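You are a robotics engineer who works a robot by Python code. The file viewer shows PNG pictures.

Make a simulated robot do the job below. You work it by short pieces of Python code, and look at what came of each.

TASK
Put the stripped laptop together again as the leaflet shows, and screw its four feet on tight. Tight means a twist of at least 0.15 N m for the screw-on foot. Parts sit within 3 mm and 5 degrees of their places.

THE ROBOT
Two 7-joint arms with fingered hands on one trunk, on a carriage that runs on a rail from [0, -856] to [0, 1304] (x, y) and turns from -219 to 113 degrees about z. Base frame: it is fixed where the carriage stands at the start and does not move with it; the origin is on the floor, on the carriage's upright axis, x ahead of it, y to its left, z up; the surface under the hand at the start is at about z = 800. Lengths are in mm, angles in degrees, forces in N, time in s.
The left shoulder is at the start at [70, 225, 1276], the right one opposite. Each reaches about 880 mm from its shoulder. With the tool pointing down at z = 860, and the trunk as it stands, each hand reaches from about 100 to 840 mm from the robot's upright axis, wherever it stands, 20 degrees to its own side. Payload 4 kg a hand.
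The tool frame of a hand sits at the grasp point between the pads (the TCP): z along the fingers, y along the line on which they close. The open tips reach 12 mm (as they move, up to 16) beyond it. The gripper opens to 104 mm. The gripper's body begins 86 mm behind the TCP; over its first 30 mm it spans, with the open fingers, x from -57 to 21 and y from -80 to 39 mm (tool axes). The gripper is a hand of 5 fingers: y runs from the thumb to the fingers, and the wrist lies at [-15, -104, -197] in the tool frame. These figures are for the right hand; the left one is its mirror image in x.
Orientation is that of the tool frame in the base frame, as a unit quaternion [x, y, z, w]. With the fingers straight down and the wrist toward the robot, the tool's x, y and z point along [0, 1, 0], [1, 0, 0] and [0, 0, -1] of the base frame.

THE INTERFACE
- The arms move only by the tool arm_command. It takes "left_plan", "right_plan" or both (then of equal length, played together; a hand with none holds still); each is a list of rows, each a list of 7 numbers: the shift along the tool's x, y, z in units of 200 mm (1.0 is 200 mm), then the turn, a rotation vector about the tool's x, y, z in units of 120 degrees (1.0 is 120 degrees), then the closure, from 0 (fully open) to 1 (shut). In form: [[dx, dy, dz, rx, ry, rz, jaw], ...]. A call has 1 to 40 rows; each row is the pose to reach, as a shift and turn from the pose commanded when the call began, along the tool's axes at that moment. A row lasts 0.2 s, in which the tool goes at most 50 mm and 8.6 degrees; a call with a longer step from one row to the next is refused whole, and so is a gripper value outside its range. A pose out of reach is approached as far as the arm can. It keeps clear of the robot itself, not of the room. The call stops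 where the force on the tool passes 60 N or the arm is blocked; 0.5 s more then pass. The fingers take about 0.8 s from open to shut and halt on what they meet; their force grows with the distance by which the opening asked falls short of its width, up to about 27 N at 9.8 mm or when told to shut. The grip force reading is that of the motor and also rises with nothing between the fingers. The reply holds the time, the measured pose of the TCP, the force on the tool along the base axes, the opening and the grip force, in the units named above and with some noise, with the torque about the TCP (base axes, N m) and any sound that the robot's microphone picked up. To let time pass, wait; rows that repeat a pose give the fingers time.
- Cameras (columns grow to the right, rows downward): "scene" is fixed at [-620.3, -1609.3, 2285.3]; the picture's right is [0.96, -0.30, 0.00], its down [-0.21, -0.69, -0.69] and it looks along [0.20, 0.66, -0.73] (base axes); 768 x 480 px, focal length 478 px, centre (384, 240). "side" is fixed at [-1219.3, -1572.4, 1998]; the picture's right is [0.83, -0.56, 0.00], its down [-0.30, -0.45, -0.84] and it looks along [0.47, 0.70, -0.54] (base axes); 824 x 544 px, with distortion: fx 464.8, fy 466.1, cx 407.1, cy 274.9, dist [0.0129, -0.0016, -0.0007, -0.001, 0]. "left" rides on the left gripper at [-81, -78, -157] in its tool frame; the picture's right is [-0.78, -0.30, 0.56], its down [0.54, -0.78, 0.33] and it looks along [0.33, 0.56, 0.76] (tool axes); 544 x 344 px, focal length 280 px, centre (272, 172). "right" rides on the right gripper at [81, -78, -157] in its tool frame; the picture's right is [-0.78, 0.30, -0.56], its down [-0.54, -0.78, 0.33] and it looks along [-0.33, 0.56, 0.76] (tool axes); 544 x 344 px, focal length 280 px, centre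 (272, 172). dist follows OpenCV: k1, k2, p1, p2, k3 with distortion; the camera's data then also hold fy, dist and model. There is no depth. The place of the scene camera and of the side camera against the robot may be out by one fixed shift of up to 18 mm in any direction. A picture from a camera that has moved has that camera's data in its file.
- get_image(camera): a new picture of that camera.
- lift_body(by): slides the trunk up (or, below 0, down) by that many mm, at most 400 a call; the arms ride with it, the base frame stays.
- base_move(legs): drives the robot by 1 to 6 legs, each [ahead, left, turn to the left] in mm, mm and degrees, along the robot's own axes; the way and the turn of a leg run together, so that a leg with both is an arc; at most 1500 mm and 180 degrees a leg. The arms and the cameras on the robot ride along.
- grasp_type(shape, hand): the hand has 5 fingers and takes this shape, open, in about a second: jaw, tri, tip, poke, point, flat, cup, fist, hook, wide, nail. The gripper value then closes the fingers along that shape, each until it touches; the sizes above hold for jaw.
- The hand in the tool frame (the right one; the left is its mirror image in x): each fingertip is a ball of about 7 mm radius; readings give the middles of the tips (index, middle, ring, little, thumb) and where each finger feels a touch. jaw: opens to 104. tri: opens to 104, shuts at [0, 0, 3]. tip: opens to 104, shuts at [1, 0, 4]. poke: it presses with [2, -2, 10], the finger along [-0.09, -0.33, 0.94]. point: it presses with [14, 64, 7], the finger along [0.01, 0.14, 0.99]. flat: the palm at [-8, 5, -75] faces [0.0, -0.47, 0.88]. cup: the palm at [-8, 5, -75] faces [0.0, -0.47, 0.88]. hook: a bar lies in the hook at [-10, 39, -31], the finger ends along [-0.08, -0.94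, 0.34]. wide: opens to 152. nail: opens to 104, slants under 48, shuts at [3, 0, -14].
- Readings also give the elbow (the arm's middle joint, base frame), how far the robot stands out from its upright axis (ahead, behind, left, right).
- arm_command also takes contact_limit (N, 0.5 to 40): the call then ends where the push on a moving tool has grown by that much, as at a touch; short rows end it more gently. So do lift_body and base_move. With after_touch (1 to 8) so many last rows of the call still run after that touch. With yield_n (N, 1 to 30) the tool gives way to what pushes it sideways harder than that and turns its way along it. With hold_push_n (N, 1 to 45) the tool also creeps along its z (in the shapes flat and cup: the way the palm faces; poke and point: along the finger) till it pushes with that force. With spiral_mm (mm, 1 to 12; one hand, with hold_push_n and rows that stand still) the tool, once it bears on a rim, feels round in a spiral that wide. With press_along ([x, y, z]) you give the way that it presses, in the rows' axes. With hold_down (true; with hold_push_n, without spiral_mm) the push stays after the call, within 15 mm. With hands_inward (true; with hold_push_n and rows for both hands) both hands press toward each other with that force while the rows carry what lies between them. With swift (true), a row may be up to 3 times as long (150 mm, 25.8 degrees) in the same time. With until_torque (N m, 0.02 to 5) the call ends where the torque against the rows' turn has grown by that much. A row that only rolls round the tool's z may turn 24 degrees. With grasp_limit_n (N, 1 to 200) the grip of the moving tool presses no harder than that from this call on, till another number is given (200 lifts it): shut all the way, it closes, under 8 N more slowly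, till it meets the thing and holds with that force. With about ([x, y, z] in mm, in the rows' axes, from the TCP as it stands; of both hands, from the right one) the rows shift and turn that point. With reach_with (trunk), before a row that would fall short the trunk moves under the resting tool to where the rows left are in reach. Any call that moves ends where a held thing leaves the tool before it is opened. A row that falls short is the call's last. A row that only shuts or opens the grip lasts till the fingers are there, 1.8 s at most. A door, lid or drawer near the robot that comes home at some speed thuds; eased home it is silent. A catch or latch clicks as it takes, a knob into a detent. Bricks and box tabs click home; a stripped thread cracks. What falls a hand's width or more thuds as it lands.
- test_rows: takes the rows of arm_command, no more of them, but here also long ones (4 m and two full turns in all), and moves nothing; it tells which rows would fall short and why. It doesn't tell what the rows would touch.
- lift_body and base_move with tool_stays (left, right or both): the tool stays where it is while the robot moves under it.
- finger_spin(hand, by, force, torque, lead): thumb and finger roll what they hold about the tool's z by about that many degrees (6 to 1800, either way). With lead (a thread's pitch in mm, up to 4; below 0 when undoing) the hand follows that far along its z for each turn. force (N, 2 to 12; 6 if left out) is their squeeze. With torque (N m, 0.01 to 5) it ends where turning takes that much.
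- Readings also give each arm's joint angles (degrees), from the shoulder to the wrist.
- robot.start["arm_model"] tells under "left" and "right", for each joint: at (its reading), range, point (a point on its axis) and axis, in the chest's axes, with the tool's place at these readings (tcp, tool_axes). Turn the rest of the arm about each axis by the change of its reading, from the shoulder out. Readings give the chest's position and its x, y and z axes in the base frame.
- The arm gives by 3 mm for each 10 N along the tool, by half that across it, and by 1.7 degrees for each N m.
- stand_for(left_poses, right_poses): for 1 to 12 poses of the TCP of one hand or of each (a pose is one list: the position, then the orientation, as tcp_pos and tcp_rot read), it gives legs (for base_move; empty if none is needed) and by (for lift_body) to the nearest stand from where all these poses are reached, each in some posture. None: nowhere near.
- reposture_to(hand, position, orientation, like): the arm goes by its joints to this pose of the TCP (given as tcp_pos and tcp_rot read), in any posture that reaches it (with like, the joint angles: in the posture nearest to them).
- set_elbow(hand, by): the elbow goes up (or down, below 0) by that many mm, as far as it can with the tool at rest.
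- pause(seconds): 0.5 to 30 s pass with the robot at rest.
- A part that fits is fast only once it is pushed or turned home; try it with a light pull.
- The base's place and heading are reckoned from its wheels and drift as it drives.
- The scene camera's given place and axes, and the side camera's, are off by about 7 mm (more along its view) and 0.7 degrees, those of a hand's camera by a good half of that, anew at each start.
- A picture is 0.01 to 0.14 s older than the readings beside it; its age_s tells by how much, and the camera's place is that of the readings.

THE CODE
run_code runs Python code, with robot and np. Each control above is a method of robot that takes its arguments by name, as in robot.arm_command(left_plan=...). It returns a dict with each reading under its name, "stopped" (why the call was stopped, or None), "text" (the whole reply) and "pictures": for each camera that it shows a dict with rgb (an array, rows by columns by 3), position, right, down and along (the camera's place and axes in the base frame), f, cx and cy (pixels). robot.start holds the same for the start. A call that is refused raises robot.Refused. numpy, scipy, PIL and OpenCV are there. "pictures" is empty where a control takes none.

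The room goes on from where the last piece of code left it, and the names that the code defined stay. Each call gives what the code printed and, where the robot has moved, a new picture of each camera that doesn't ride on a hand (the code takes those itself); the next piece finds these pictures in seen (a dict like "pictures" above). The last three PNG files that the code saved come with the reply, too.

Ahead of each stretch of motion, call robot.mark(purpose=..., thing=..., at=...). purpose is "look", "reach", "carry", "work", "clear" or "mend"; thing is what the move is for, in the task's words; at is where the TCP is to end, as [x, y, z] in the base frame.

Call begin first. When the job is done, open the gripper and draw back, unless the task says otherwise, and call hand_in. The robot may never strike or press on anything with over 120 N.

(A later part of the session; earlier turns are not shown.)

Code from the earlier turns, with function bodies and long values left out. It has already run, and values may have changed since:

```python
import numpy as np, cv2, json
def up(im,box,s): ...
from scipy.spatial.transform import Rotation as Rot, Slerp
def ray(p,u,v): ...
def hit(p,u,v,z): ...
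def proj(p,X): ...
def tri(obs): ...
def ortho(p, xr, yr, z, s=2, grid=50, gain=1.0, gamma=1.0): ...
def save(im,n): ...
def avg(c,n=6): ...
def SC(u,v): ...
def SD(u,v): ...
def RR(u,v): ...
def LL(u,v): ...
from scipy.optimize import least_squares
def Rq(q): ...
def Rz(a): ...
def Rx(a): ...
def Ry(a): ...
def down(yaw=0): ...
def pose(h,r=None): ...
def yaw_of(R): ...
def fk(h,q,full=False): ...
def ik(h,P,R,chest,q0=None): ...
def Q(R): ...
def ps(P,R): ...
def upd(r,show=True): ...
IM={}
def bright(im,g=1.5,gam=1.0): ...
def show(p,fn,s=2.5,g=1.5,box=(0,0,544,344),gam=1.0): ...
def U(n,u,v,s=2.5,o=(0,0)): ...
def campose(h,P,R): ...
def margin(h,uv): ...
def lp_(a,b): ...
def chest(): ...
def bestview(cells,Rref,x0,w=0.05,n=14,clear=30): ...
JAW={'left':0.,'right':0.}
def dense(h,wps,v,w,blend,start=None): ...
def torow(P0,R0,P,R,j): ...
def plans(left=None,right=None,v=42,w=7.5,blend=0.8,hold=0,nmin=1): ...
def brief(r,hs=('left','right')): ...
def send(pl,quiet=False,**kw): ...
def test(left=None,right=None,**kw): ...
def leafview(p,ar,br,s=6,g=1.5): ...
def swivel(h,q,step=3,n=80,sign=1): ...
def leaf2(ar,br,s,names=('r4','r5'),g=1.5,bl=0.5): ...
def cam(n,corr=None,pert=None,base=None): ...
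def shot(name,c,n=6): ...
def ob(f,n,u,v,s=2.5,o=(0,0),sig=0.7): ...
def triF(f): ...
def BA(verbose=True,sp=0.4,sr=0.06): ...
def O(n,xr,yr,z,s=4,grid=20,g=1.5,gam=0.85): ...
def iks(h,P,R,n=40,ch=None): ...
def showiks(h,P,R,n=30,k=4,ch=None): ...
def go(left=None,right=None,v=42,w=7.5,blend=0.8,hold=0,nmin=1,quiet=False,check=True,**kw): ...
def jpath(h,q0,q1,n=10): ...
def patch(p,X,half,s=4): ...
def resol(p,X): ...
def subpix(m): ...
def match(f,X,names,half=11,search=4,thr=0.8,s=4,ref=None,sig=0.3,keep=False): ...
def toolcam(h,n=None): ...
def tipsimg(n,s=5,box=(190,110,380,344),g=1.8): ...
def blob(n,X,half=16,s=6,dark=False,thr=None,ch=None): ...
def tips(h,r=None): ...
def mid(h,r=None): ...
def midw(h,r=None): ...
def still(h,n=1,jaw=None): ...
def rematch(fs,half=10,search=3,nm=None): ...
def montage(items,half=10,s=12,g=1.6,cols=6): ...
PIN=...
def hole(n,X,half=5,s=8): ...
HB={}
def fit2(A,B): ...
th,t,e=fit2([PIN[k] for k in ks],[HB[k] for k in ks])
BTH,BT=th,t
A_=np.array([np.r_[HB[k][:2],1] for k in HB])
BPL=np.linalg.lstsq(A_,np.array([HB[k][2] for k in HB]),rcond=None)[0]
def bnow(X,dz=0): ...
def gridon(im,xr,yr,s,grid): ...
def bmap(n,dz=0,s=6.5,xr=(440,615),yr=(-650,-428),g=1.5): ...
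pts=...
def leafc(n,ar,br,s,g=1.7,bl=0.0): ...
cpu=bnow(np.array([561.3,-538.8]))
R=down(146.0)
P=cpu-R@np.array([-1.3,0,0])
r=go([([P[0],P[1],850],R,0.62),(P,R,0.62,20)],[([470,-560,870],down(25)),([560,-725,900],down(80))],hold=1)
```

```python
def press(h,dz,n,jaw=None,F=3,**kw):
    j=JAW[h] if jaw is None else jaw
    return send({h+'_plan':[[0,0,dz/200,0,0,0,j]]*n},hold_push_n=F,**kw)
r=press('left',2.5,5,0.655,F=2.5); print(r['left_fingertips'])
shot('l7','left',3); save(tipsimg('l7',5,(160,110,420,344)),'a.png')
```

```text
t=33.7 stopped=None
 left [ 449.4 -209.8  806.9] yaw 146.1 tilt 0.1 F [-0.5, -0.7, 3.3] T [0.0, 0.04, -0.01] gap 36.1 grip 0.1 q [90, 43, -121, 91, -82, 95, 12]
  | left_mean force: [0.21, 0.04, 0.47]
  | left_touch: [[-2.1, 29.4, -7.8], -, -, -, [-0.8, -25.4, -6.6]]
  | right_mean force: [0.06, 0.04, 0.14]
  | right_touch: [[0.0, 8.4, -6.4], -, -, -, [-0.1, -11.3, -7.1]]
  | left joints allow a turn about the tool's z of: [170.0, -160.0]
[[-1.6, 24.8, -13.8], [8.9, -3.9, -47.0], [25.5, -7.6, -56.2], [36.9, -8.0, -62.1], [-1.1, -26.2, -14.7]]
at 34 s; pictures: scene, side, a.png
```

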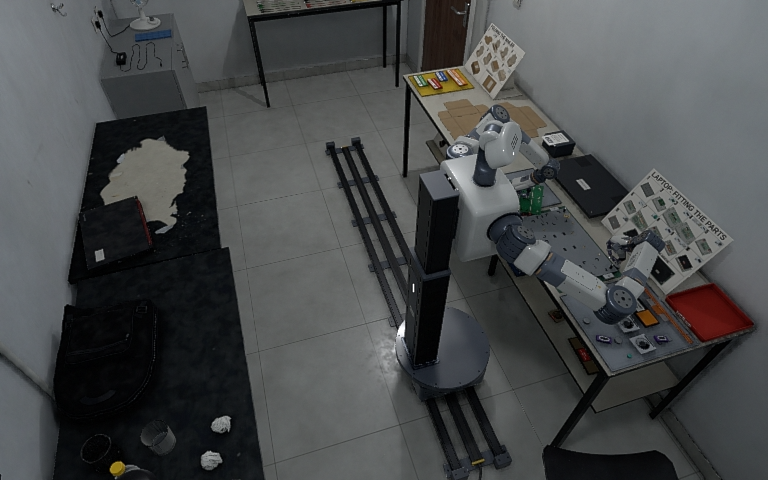

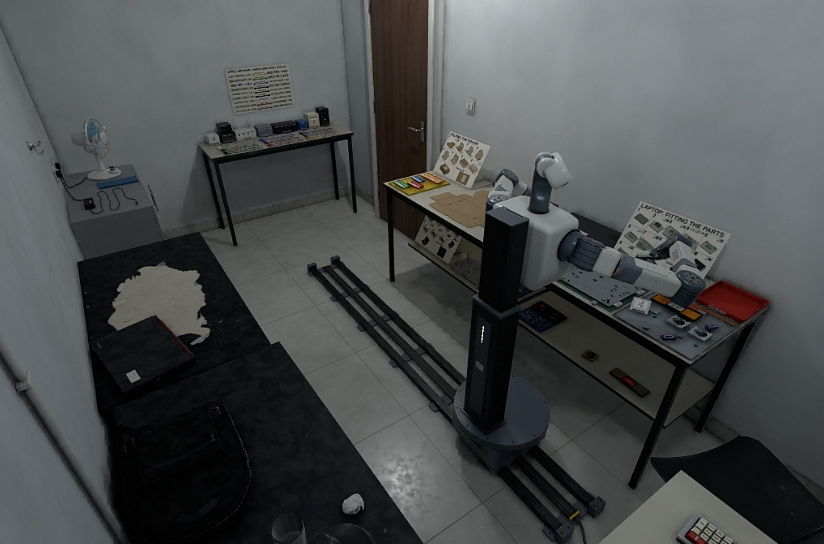

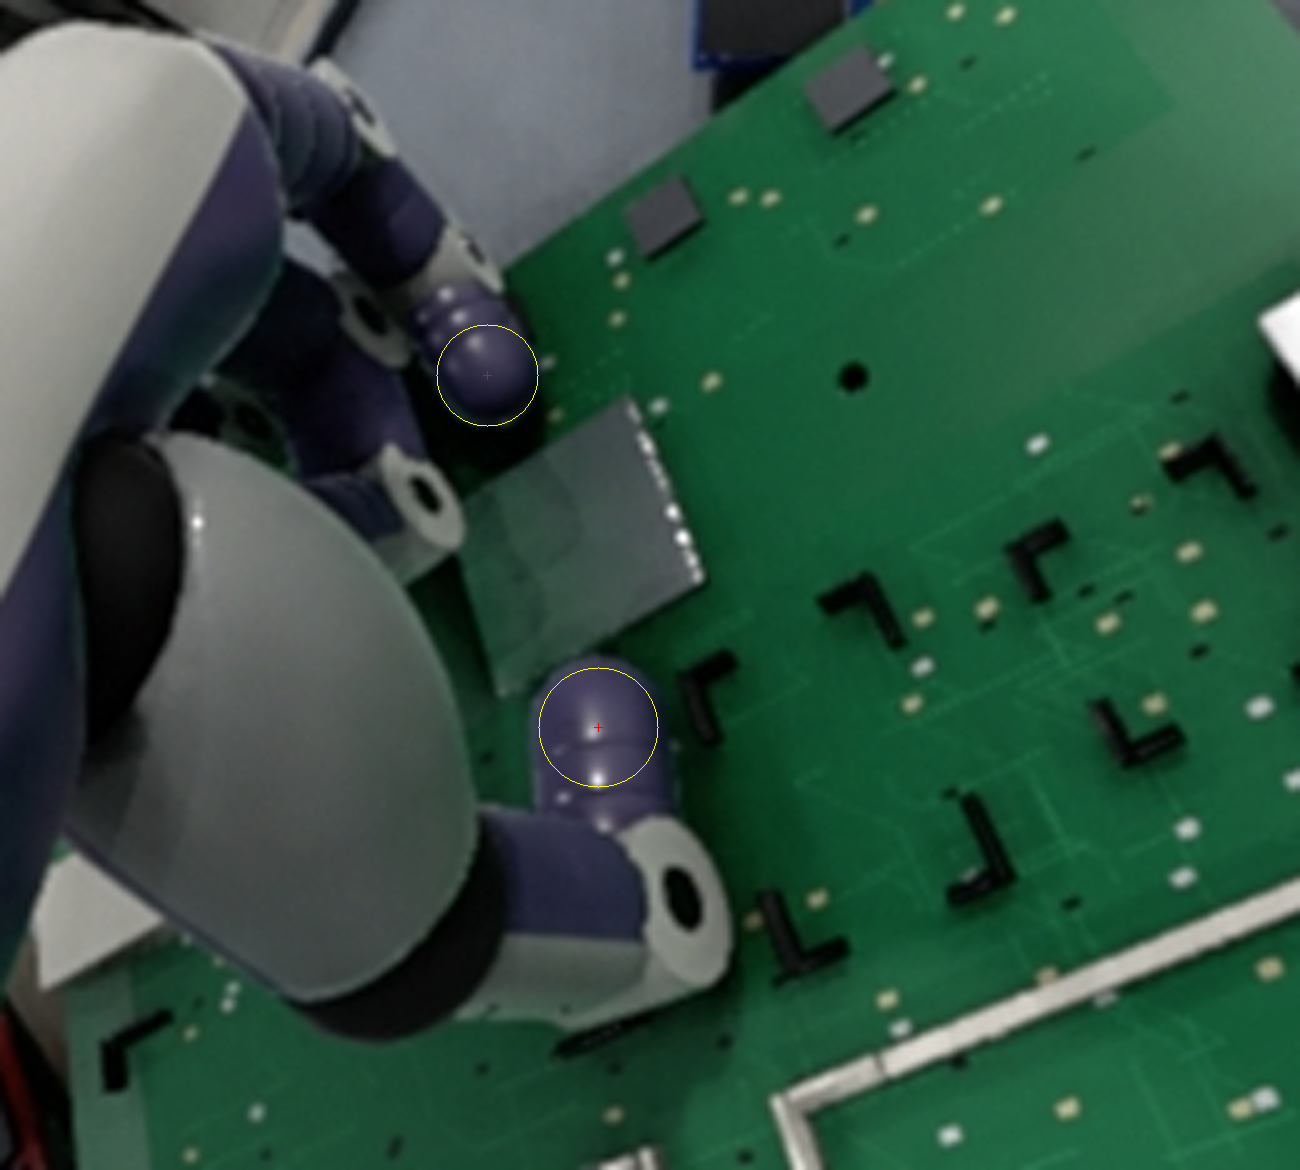

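```python
r=send(still('left',4,1.0),hold_push_n=2.5,grasp_limit_n=15); print(r['left_fingertips'])
shot('l8','left',3); save(tipsimg('l8',5,(160,110,420,344)),'a.png')
```

```text
t=35.0 stopped=None
 left [ 449.1 -210.1  806.6] yaw 146.1 tilt 0.1 F [0.1, -1.0, 3.4] T [-0.04, -0.03, 0.0] gap 22.9 grip 15.0 q [90, 44, -121, 91, -82, 95, 12]
  | left_mean force: [-0.29, -0.17, 2.29]
  | left_touch: [[1.1, 12.9, -7.3], -, -, -, [0.9, -14.4, -6.2]]
  | right_mean force: [-0.13, 0.18, -0.17]
  | right_touch: [[-0.7, 9.3, -6.3], -, -, -, [-0.1, -10.6, -6.8]]
  | left joints allow a turn about the tool's z of: [170.0, -160.0]
[[-3.2, 17.7, -13.5], [9.5, -4.5, -50.7], [25.0, -6.8, -59.8], [37.4, -8.3, -65.0], [-2.9, -20.1, -15.0]]
at 35 s; pictures: scene, side, a.png
```

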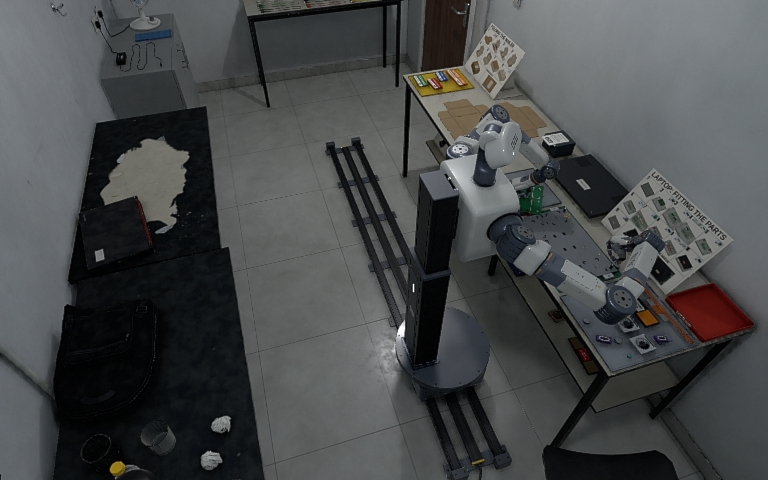

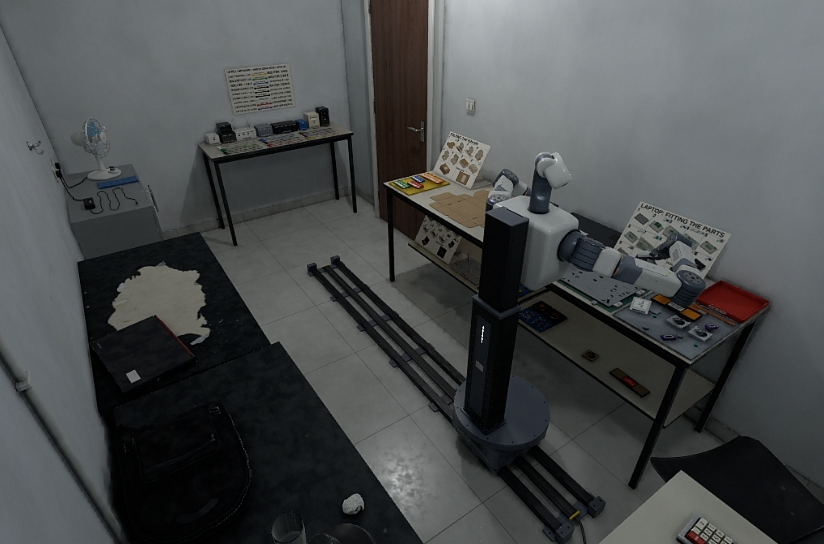

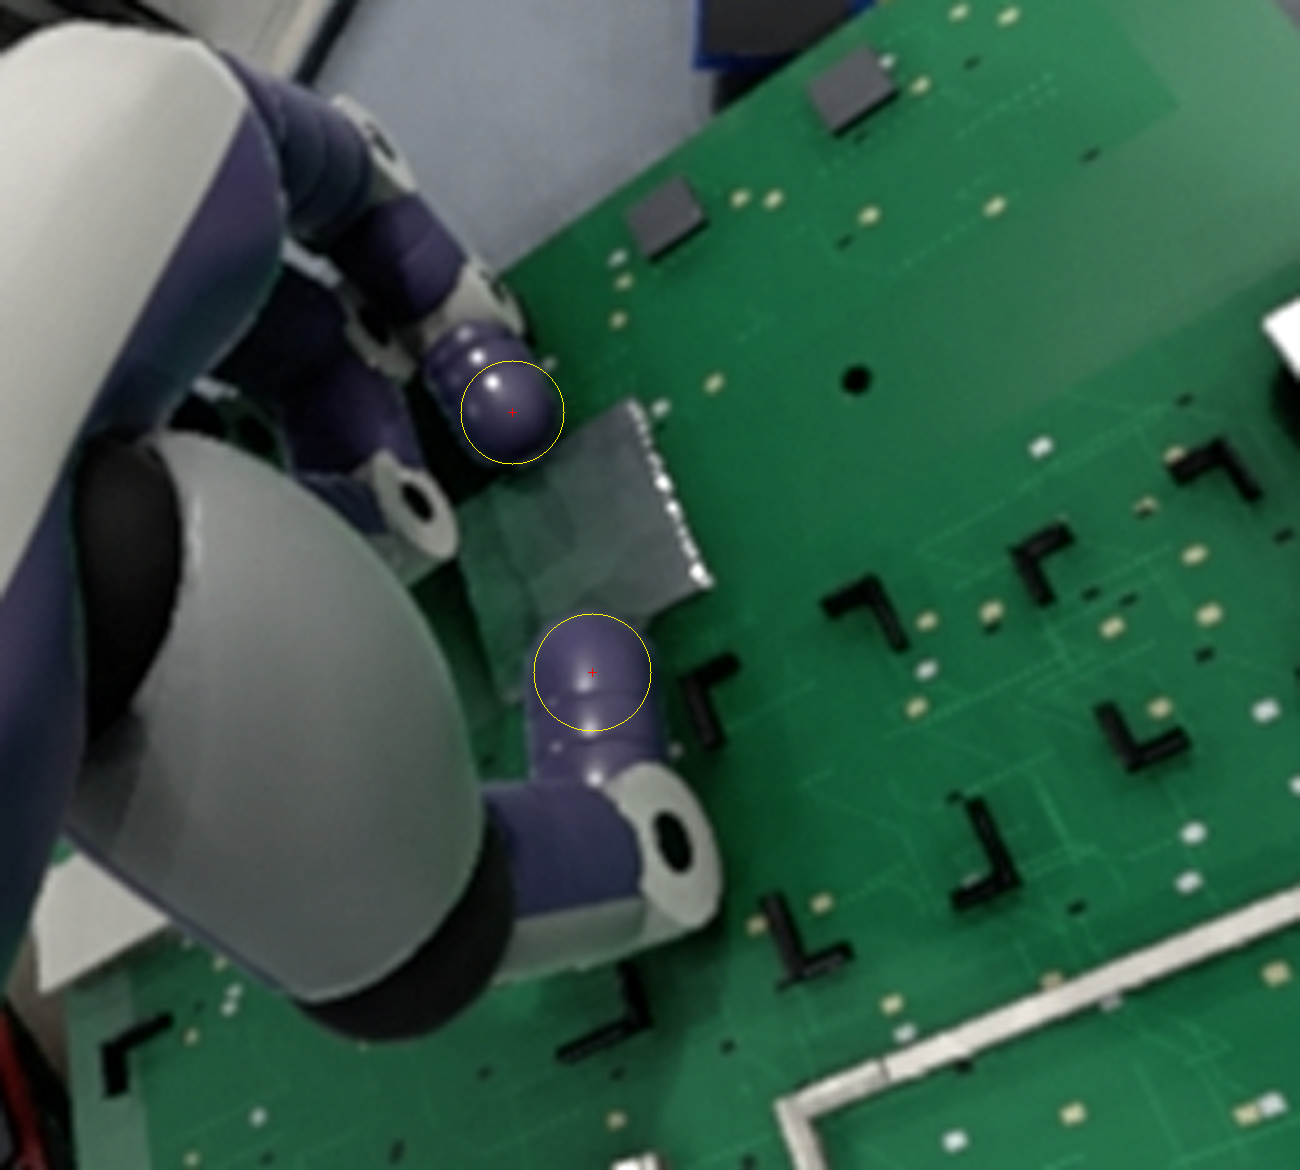

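```python
save(montage([(n,(425,-328,817)) for n in ['s0right','l5','l3','l8','l6','r6']],half=60,s=4,cols=3),'a.png')
```

```text
at 35 s; pictures: a.png
```

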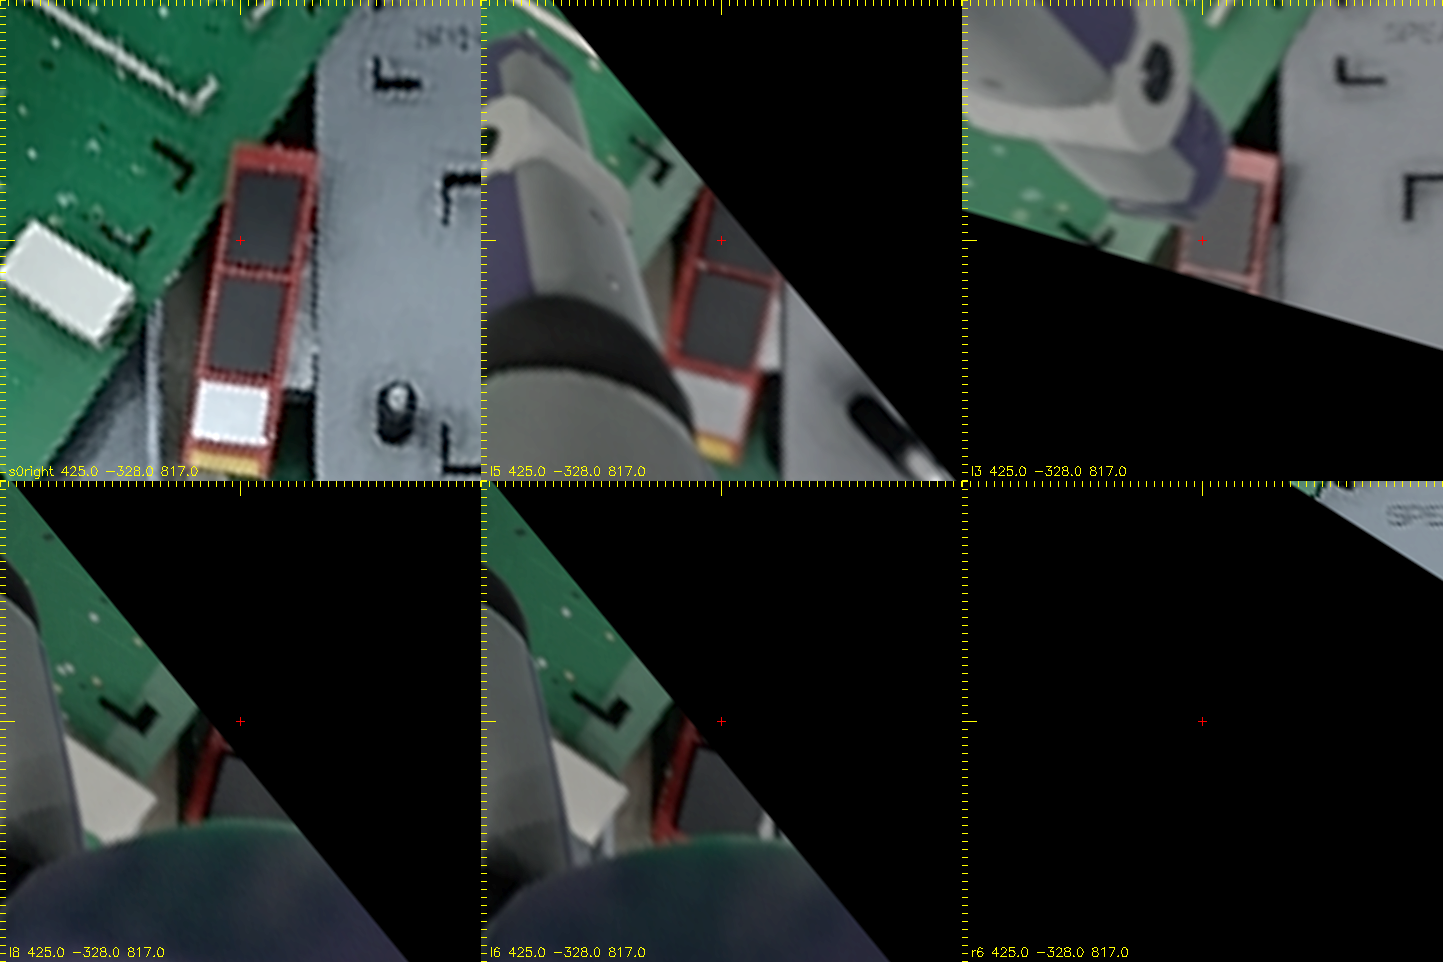

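```python
robot.mark(purpose='carry',thing='main board',at=[454,-202,832])
rows=[[0,0,-1.5],[-3,0,-2.2],[-6.5,0,-2.5],[-9,0,-3.5],[-9.5,0,-7],[-9.5,0,-13],[-9.5,0,-20],[-9.5,0,-25]]
r=send({'left_plan':[[a/200,b/200,c/200,0,0,0,1] for a,b,c in rows]}); print(r['left_fingertips'])
shot('l9','left'); show(IM['l9'],'a.png'); show(IM['l8'],'b.png')
```

```text
t=37.0 stopped=None
 left [ 454.3 -201.7  829.4] yaw 146.1 tilt 0.2 F [0.2, 0.7, -2.5] T [0.02, 0.02, -0.01] gap 21.0 grip 15.0 q [93, 45, -121, 92, -81, 98, 10]
  | left_touch: [[1.6, 12.3, -8.5], -, -, -, [-0.5, -15.9, -6.4]]
  | right_touch: [[-0.4, 9.0, -6.7], -, -, -, [0.2, -10.9, -7.2]]
  | left joints allow a turn about the tool's z of: [170.0, -170.0]
[[-3.2, 17.3, -14.1], [8.5, -2.5, -58.7], [23.9, -4.6, -64.7], [37.4, -5.9, -71.5], [-3.4, -21.2, -14.1]]
at 37 s; pictures: scene, side, a.png, b.png
```

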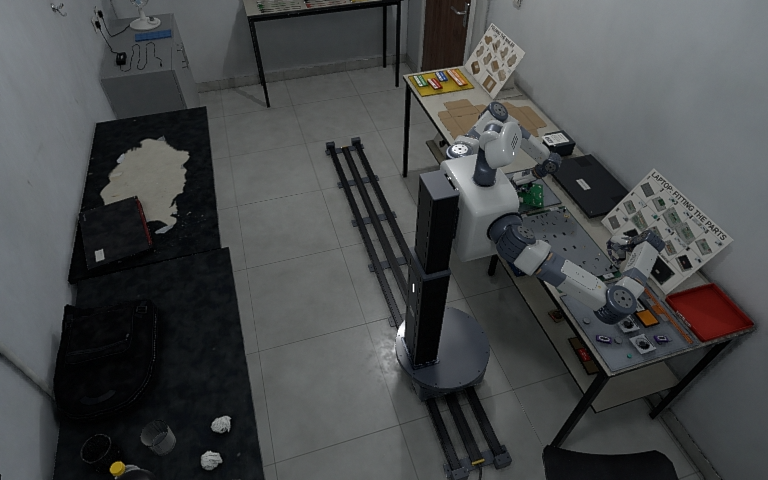

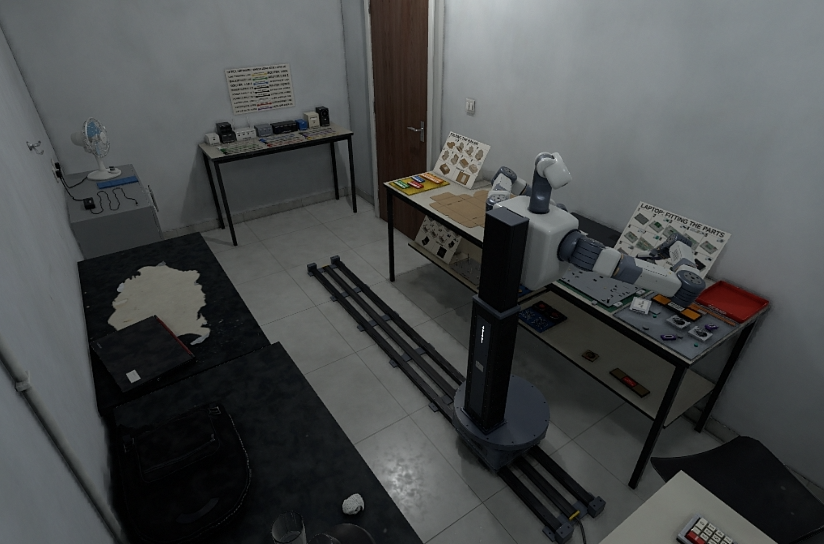

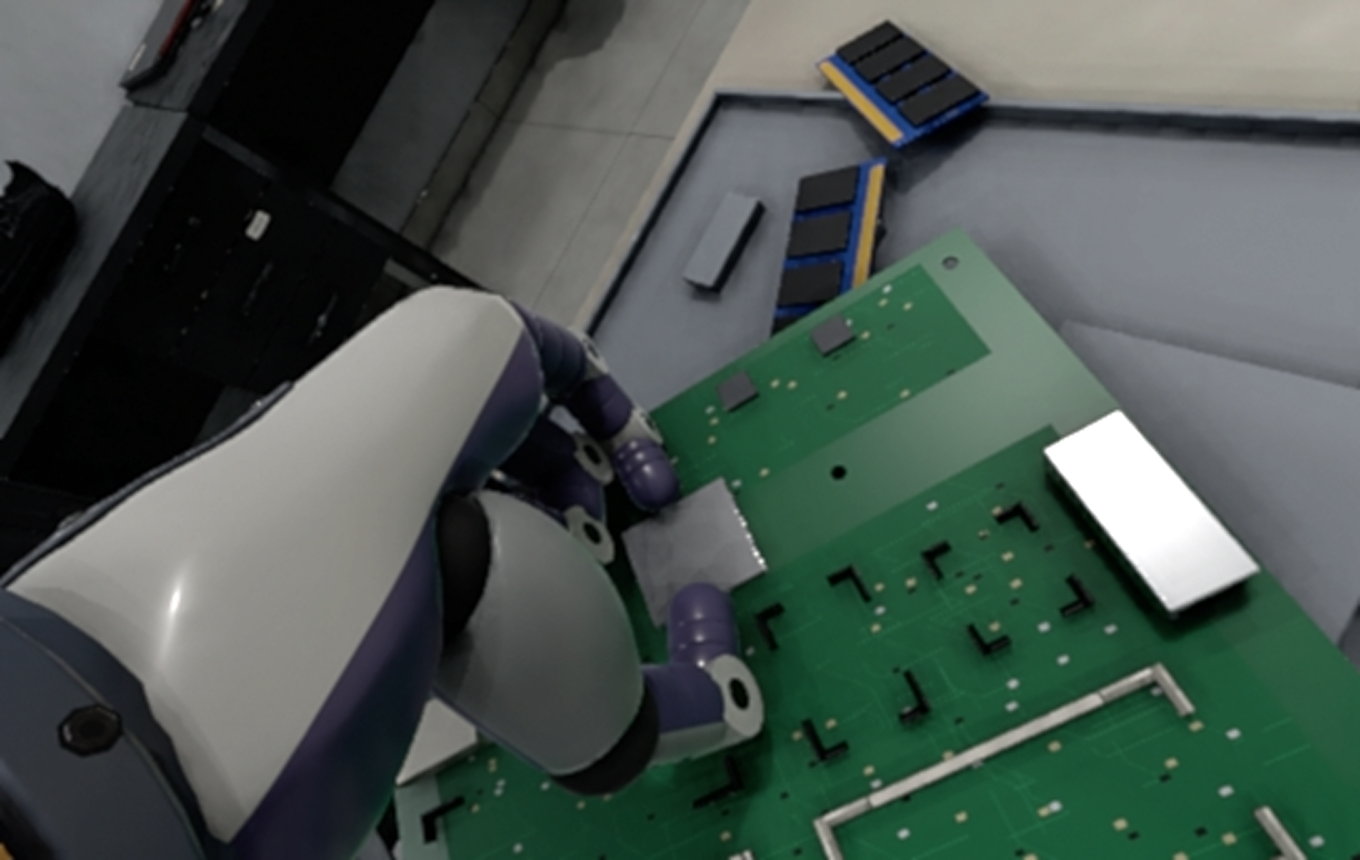

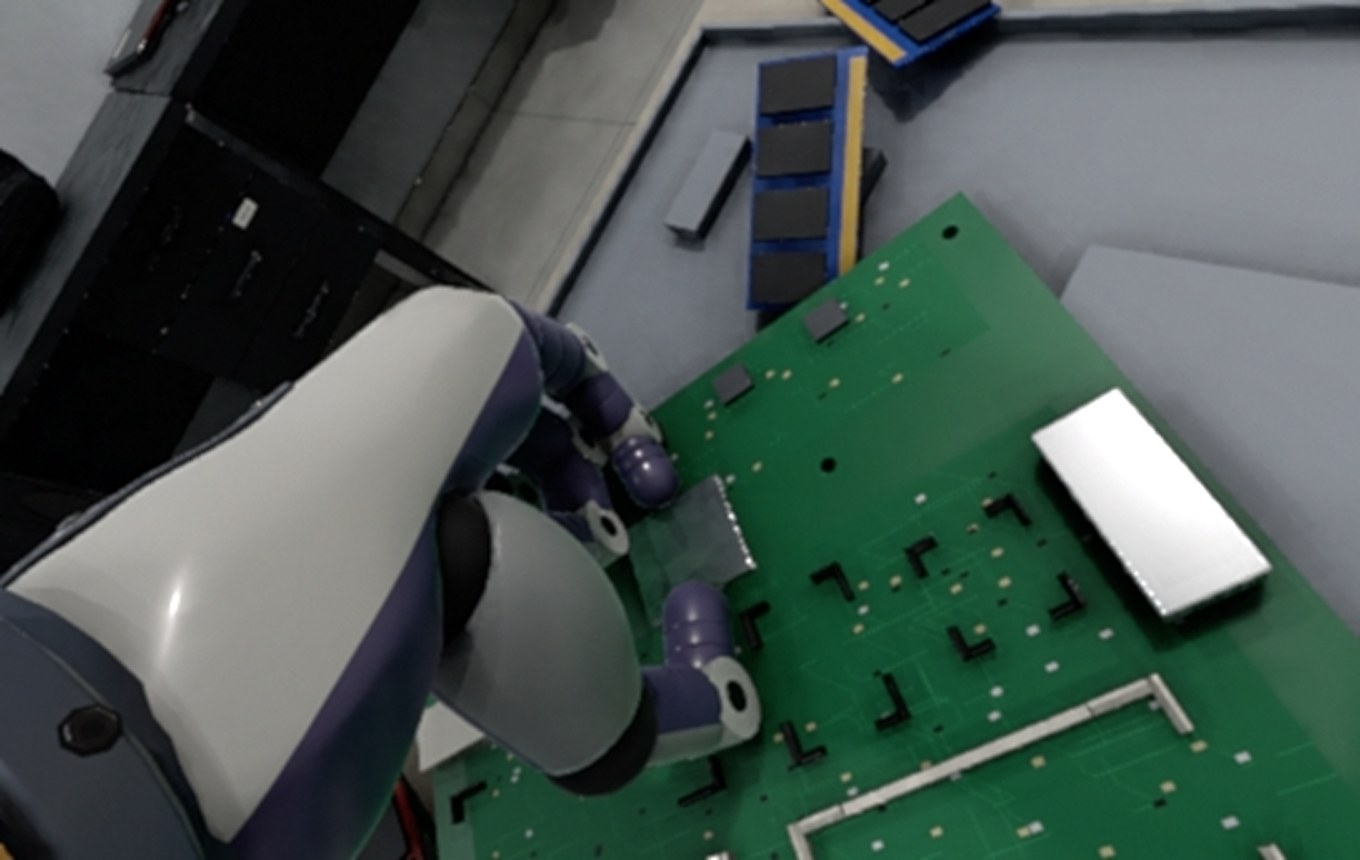

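```python
def objcam(p,T):
    R,t=T; q=dict(p); q.update(position=R.T@(p['position']-t),right=R.T@p['right'],down=R.T@p['down'],along=R.T@p['along']); return q
o_=bnow(np.array([529.,-539])); ex=bnow(np.array([530.,-539]))-o_; ey=bnow(np.array([529.,-538]))-o_
M=np.stack([ex,ey,np.cross(ex,ey)],1); U_,_,Vt=np.linalg.svd(M); RB0=U_@Vt
BC=np.array([529.,-539,0])   # board frame: final x,y minus BC; z=0 on its top
TB0=(RB0,o_)
def tpatch(pc,X,half,s=4): return patch(pc,np.array(X,float),half,s)
def corr(pc,X,T_,half,search,s=4,thr=0.75):
    A,ok=tpatch(pc,X,half+search,s)
    if ok<0.9 or tpatch(pc,X,half,s)[1]<0.99: return None
    z=subpix(cv2.matchTemplate(cv2.GaussianBlur(A,(0,0),s*.6),T_,cv2.TM_CCOEFF_NORMED))
    if z is None or z[2]<thr: return None
    return proj(pc,np.array(X,float)+[search-z[0]/s,search-z[1]/s,0])
def mkfeat(refs,pts,half):
    F=[]
    for X in pts:
        X=np.array(X,float); c=[]
        for pc in refs:
            a,ok=tpatch(pc,X,half)
            if ok>0.99: c.append((resol(pc,X),a))
        if c:
            a=cv2.GaussianBlur(max(c,key=lambda z:z[0])[1],(0,0),2.4); F.append((X,a-a.mean((0,1)),half))
    return F
def fitpose(F,ns,T,searches=(7,3,2),free=range(6),thr=0.75,verbose=True):
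    R0,t0=T; free=list(free)
    for sr in searches:
        obs=[]
        for n in ns:
            pc=objcam(cam(n),(R0,t0))
            for X,T_,half in F:
                if resol(pc,X)<0.35: continue
                uv=corr(pc,X,T_,half,sr,thr=thr)
                if uv is not None: obs.append((n,X,uv))
        def mk(x):
            y=np.zeros(6); y[free]=x; return Rot.from_rotvec(np.radians(y[3:])).as_matrix()@R0,t0+y[:3]
        G=[(cam(n),np.array([o[1] for o in obs if o[0]==n]),np.array([o[2] for o in obs if o[0]==n])) for n in ns if any(o[0]==n for o in obs)]
        def res(x):
            R,t=mk(x); return np.concatenate([(proj(c,X@R.T+t)-uv).ravel() for c,X,uv in G])
        s=least_squares(res,np.zeros(len(free)),loss='cauchy',f_scale=max(0.3,sr/6)); R0,t0=mk(s.x)
    e=np.linalg.norm(s.fun.reshape(-1,2),axis=1)
    if verbose: print('fit',[(c['name'],len(X)) for c,X,uv in G],'inl',(e<0.7).sum(),'med err',np.median(e).round(2),'t',t0,'rpy',Rot.from_matrix(R0).as_euler('xyz',degrees=True))
    return R0,t0
SP=[(561.3,-495.7),(561.3,-581.5),(598.6,-634.8),(463.1,-634.7),(455.2,-442.8),(598.8,-442.7),(579,-593),(571,-606),(571,-566),(591,-581),(592,-612),(542,-596),(590,-558),(587,-545),(585,-499),(577,-511),(586,-515),(539,-505),(523,-503),(518,-518),(498,-522),(502,-596),(480,-585),(486,-564),(474,-570),(473,-594),(466,-604),(480,-612),(479,-550),(520,-602),(529,-583),(524,-562),(511,-553),(585,-470),(579,-464),(486,-490),(470,-490),(476,-505),(475,-470),(519,-490),(526,-480),(515,-465),(591,-527),(499,-557)]
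refs=[objcam(cam(n),TB0) for n in ['l6','l5','l4','s0right']]
FB=mkfeat(refs,[(x-529,y+539,0) for x,y in SP],5); print(len(FB))
def inhand(h,T,n):
    p=IM[n]; c=cam(n); tc=toolcam(h); Mw=np.stack([c['right'],c['down'],c['along']],1); Mt=np.stack([tc['right'],tc['down'],tc['along']],1)
    Rw=Mw@Mt.T; Pw=c['position']-Rw@tc['position']; return Rw.T@T[0],Rw.T@(T[1]-Pw)
def toolpose(n):
    h=IM[n]['cam']; c=cam(n); tc=toolcam(h); Mw=np.stack([c['right'],c['down'],c['along']],1); Mt=np.stack([tc['right'],tc['down'],tc['along']],1)
    Rw=Mw@Mt.T; return c['position']-Rw@tc['position'],Rw
def world(G,n): P,R=toolpose(n); return R@G[0],P+R@G[1]
T8=fitpose(FB,['l8'],TB0); G8=inhand('left',T8,'l8')
g=world(G8,'l9'); piv=g[1]+g[0]@np.array([32,0,0.])
for a in (0,4,8):
    Rr=Rot.from_rotvec(np.radians(a)*g[0][:,0]).as_matrix()
    try: T9=fitpose(FB,['l9'],(Rr@g[0],piv+Rr@(g[1]-piv)),(8,4,2))
    except Exception as e: print(e)
```

```text
44
fit [('l8', 14)] inl 13 med err 0.08 t [ 477.44 -227.05  815.56] rpy [  0.15   0.96 145.9 ]
fit [('l9', 15)] inl 13 med err 0.16 t [ 484.76 -217.27  835.08] rpy [  9.8   -2.86 147.84]
fit [('l9', 15)] inl 13 med err 0.16 t [ 484.76 -217.27  835.08] rpy [  9.8   -2.86 147.84]
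fit [('l9', 15)] inl 13 med err 0.16 t [ 484.76 -217.26  835.08] rpy [  9.8   -2.85 147.83]
at 37 s; pictures: none, as the robot has not moved
```

```python
r=robot.get_image(camera='left'); print(r.keys())
r=upd(robot.pause(seconds=1.0),False); brief(r); print(r['left_fingertips'])
shot('l10','left'); T10=fitpose(FB,['l10'],T9,(3,2))
for T,n in ((T8,'l8'),(T9,'l9'),(T10,'l10')):
    G=inhand('left',T,n); print(n,'CPU far/near face mid in tool',G[0]@np.array([46.3,0,1.2])+G[1],G[0]@np.array([18.3,0,1.2])+G[1],'corner z',[round((T[0]@np.array([a,b,-1.6])+T[1])[2],1) for a in (79,-80) for b in (104,-104)])
save(np.hstack([tipsimg('l8',8,(225,160,325,300),2.2),tipsimg('l10',8,(225,160,325,300),2.2)]),'a.png')
```

```text
dict_keys(['stopped', 'text', 'taken', 'pictures'])
t=38.0 stopped=None
 left [ 454.4 -201.8  829.2] yaw 146.1 tilt 0.2 F [0.1, -0.5, -1.1] T [0.04, 0.04, 0.04] gap 21.0 grip 15.0 q [93, 45, -121, 92, -81, 98, 10]
 right [ 559.4 -725.3  899.6] yaw 79.9 tilt 0.2 F [-0.1, 0.0, 0.2] T [-0.02, 0.0, 0.02] gap 14.2 grip 2.2 q [67, 50, -69, 90, 102, -66, -48]
  | left_mean force: [-0.02, -0.06, -1.78]
  | left_touch: [[1.6, 11.6, -7.7], -, -, -, [0.4, -16.4, -5.1]]
  | right_mean force: [0.08, -0.16, -0.1]
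  | right_touch: [[-0.4, 8.7, -7.1], -, -, -, [0.1, -11.5, -7.7]]
[[-3.2, 17.3, -14.1], [8.5, -2.5, -58.7], [23.9, -4.6, -64.7], [37.4, -5.9, -71.5], [-3.4, -21.2, -14.1]]
fit [('l10', 15)] inl 13 med err 0.16 t [ 484.87 -217.34  834.72] rpy [  9.66  -2.96 147.85]
l8 CPU far/near face mid in tool [-1.82 13.45 -7.54] [ -1.74 -14.54  -7.99] corner z [np.float64(812.9), np.float64(812.4), np.float64(815.6), np.float64(815.0)]
l9 CPU far/near face mid in tool [-1.75 12.77 -6.79] [ -2.6  -15.19  -5.49] corner z [np.float64(855.1), np.float64(819.7), np.float64(847.2), np.float64(811.8)]
l10 CPU far/near face mid in tool [-1.74 12.75 -6.81] [ -2.61 -15.2   -5.46] corner z [np.float64(854.7), np.float64(819.8), np.float64(846.4), np.float64(811.6)]
at 38 s; pictures: scene, side, a.png
```

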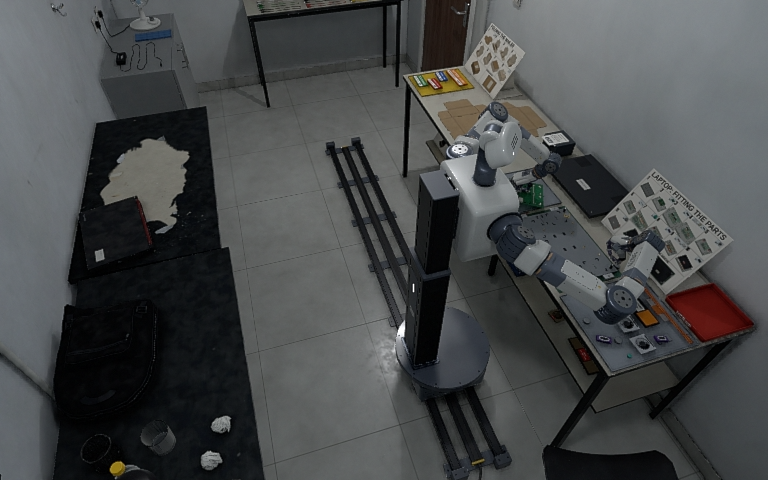

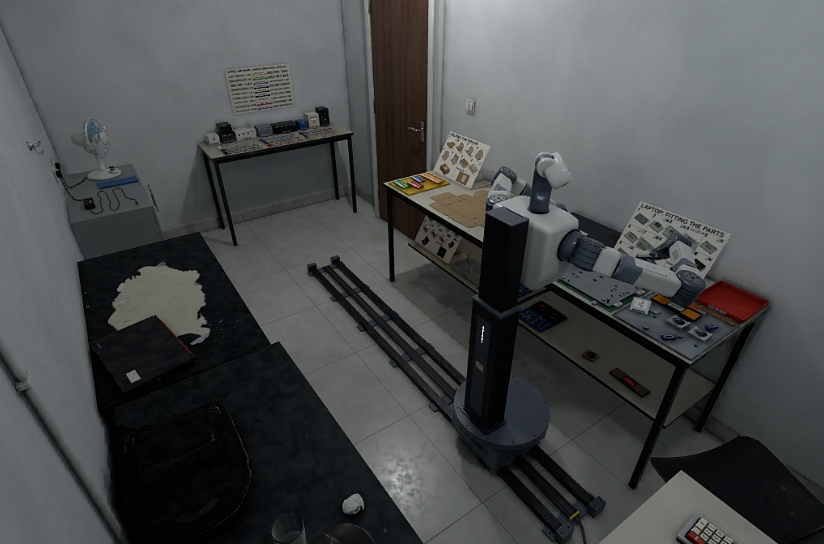

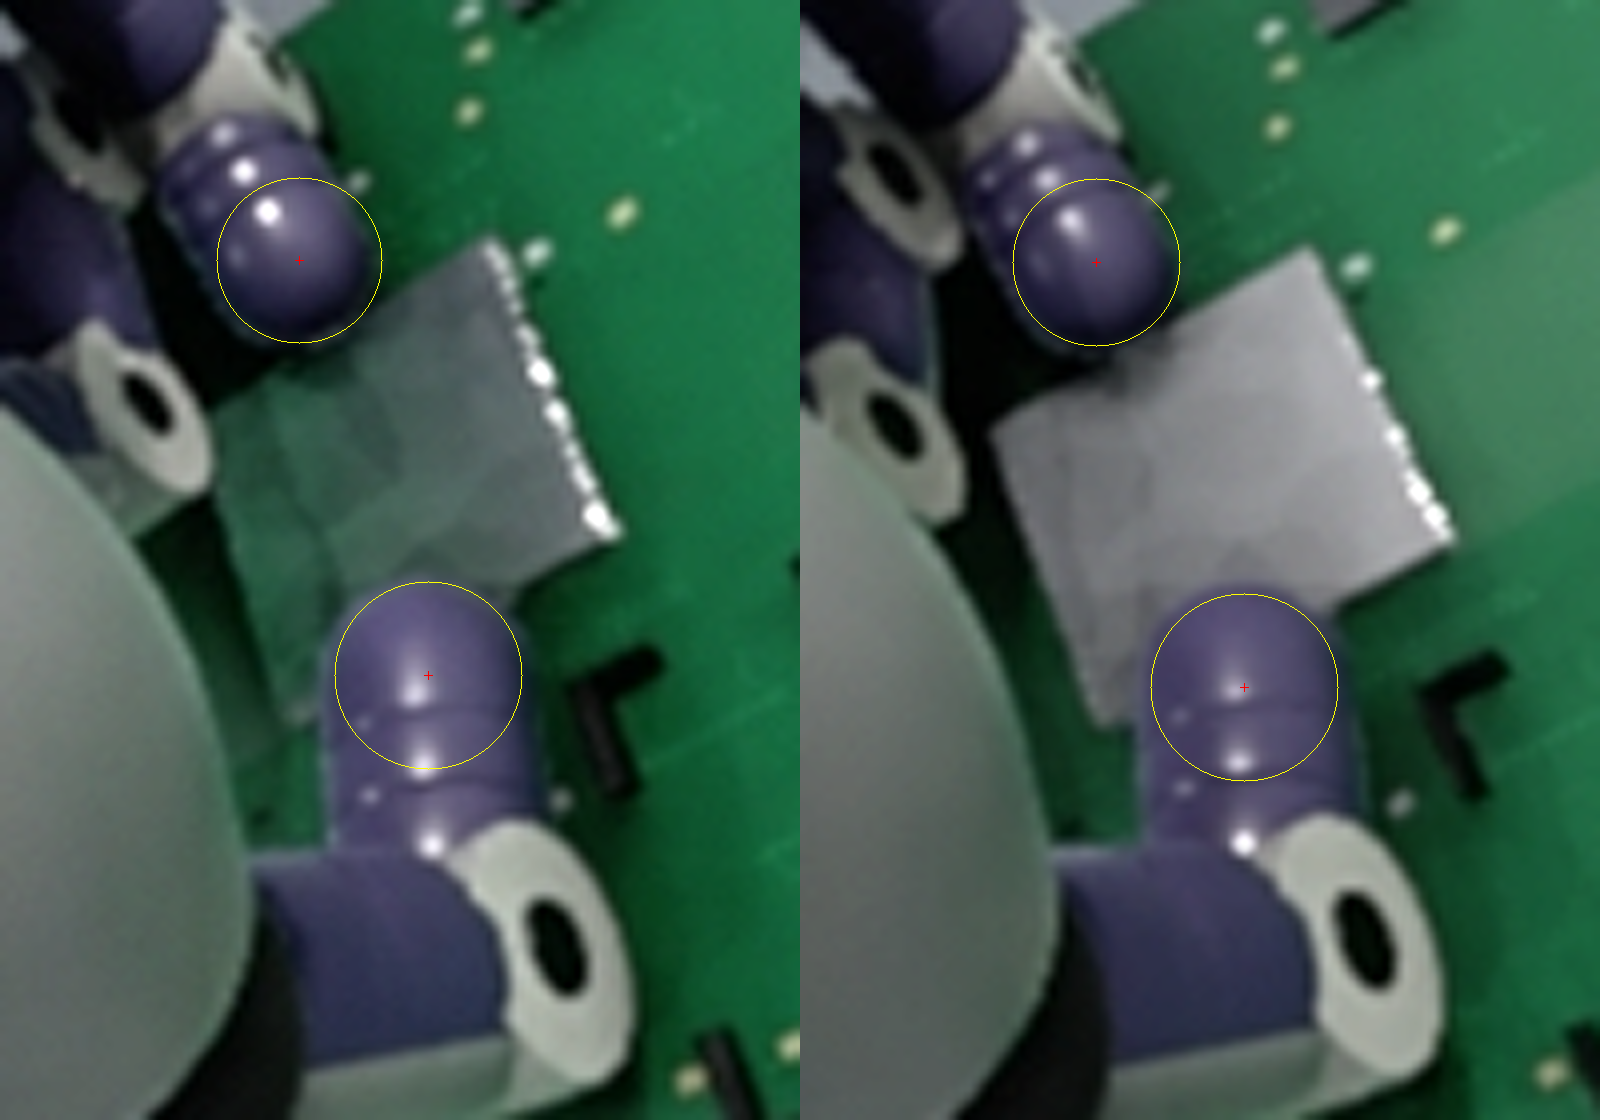

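```python
def discnormal(n,uv,rad=14,s=8):
    p=IM[n]; tc=toolcam(p['cam']); d=ray(tc,*uv); a=np.cross(tc['down'],d); a/=np.linalg.norm(a); b=np.cross(d,a)
    g=np.arange(-rad*s,rad*s+1)/s/279.5; D=d+g[None,:,None]*a+g[:,None,None]*b
    m=proj(tc,tc['position']+100*D).astype(np.float32); im=cv2.remap(p['rgb'],m[...,0],m[...,1],cv2.INTER_CUBIC); gr=im.mean(2); c=rad*s
    lo=gr[c-4:c+5,c-4:c+5].mean(); hi=np.percentile(gr,93); k,lab=cv2.connectedComponents((gr<(lo+hi)/2).astype(np.uint8)); M=(lab==lab[c,c]).astype(np.uint8)
    rr,cc=np.nonzero(M); C=np.cov(np.stack([cc,rr])); w,V=np.linalg.eigh(C); ratio=np.sqrt(w[0]/w[1]); mn=V[0,0]*a+V[1,0]*b
    out=[-ratio*d+sg*np.sqrt(1-ratio**2)*mn for sg in (1,-1)]; nn=max(out,key=lambda v:abs(v[0])); nn=nn*np.sign(nn[0])
    print(n,'ratio %.2f'%ratio,'axis',nn,'yaw %.1f'%np.degrees(np.arctan2(nn[1],nn[0])),'dip %.1f'%np.degrees(np.arcsin(nn[2])),'area',M.sum()/s/s)
    return bright(im,1.5)
ims=[discnormal('l8',(294.5,278.4)),discnormal('l10',(295.3,277.6)),discnormal('l7',(296.2,289)),discnormal('r10',(252,262.5)),discnormal('r9',(250.2,267.6)),discnormal('r7',(247.4,280.2)),discnormal('r11',(252.6,262))]
save(np.hstack(ims),'a.png')
```

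```text
l8 ratio 0.54 axis [0.99 0.1  0.1 ] yaw 5.6 dip 5.5 area 55.375
l10 ratio 0.53 axis [0.99 0.09 0.09] yaw 4.9 dip 5.2 area 55.0
l7 ratio 0.56 axis [0.99 0.09 0.11] yaw 5.1 dip 6.2 area 58.40625
r10 ratio 0.55 axis [ 0.99 -0.12 -0.1 ] yaw -6.8 dip -6.0 area 70.0
r9 ratio 0.56 axis [ 0.99 -0.1  -0.12] yaw -5.9 dip -7.1 area 71.453125
r7 ratio 0.57 axis [ 0.99 -0.1  -0.12] yaw -5.9 dip -7.2 area 72.109375
r11 ratio 0.54 axis [ 0.98 -0.15 -0.09] yaw -8.6 dip -5.0 area 68.09375
at 38 s; pictures: a.png
```

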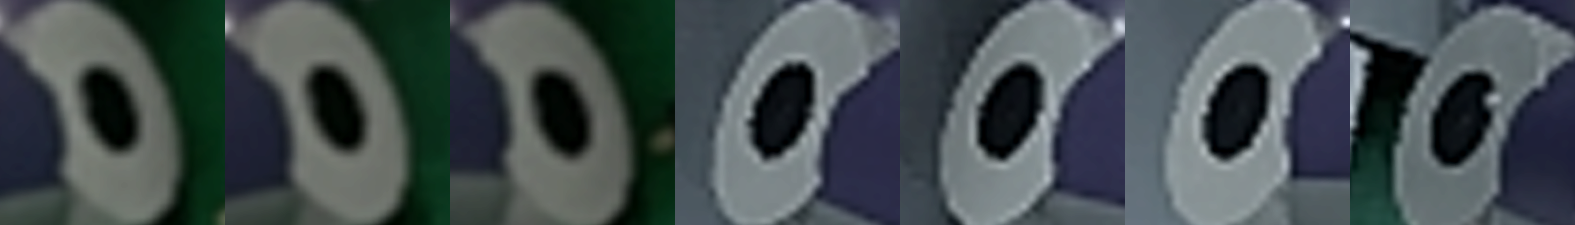

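```python
robot.mark(purpose='mend',thing='main board',at=[454,-202,807])
r=send({'left_plan':[[0,0,c/200,0,0,0,1] for c in (4,10,15,19,21.5)]},quiet=True)
r=press('left',0.5,3,F=2)
r=send({'left_plan':[[0,0,0,0,0,0,0.70],[0,0,-2/200,0,0,0,0.70]]}); print(r['left_fingertips'])
shot('l11','left',4)
g=world(G8,'l11'); T11=fitpose(FB,['l11'],g,(8,4,2)); save(tipsimg('l11',5,(160,110,420,344)),'a.png')
```

```text
t=40.2 stopped=None
 left [ 455.  -200.8  808.2] yaw 146.1 tilt 0.1 F [0.1, -1.0, -1.2] T [0.04, 0.03, 0.02] gap 20.8 grip 14.7 q [90, 44, -121, 90, -83, 96, 10]
  | left_mean force: [-0.27, 0.46, -0.78]
  | left_touch: [[1.2, 14.1, -5.8], -, -, -, [1.7, -15.1, -7.2]]
  | right_mean force: [0.12, -0.12, 0.17]
  | right_touch: [[-0.2, 9.0, -7.4], -, -, -, [-0.1, -10.4, -6.8]]
  | left joints allow a turn about the tool's z of: [170.0, -160.0]
t=41.8 stopped=None
 left [ 455.2 -200.4  810. ] yaw 146.1 tilt 0.1 F [-0.6, -0.2, -0.6] T [0.01, -0.01, -0.02] gap 31.6 grip 0.0 q [90, 44, -121, 90, -82, 96, 10]
  | right_touch: [[-0.4, 8.6, -7.1], -, -, -, [-0.2, -11.3, -7.1]]
  | left joints allow a turn about the tool's z of: [170.0, -160.0]
[[-3.1, 24.5, -12.7], [8.4, -2.8, -56.0], [25.8, -5.7, -63.8], [36.2, -6.4, -68.7], [-0.6, -22.9, -13.7]]
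fit [('l11', 17)] inl 15 med err 0.13 t [ 482.9  -218.19  813.43] rpy [  0.12   0.61 145.47]
at 42 s; pictures: scene, side, a.png
```

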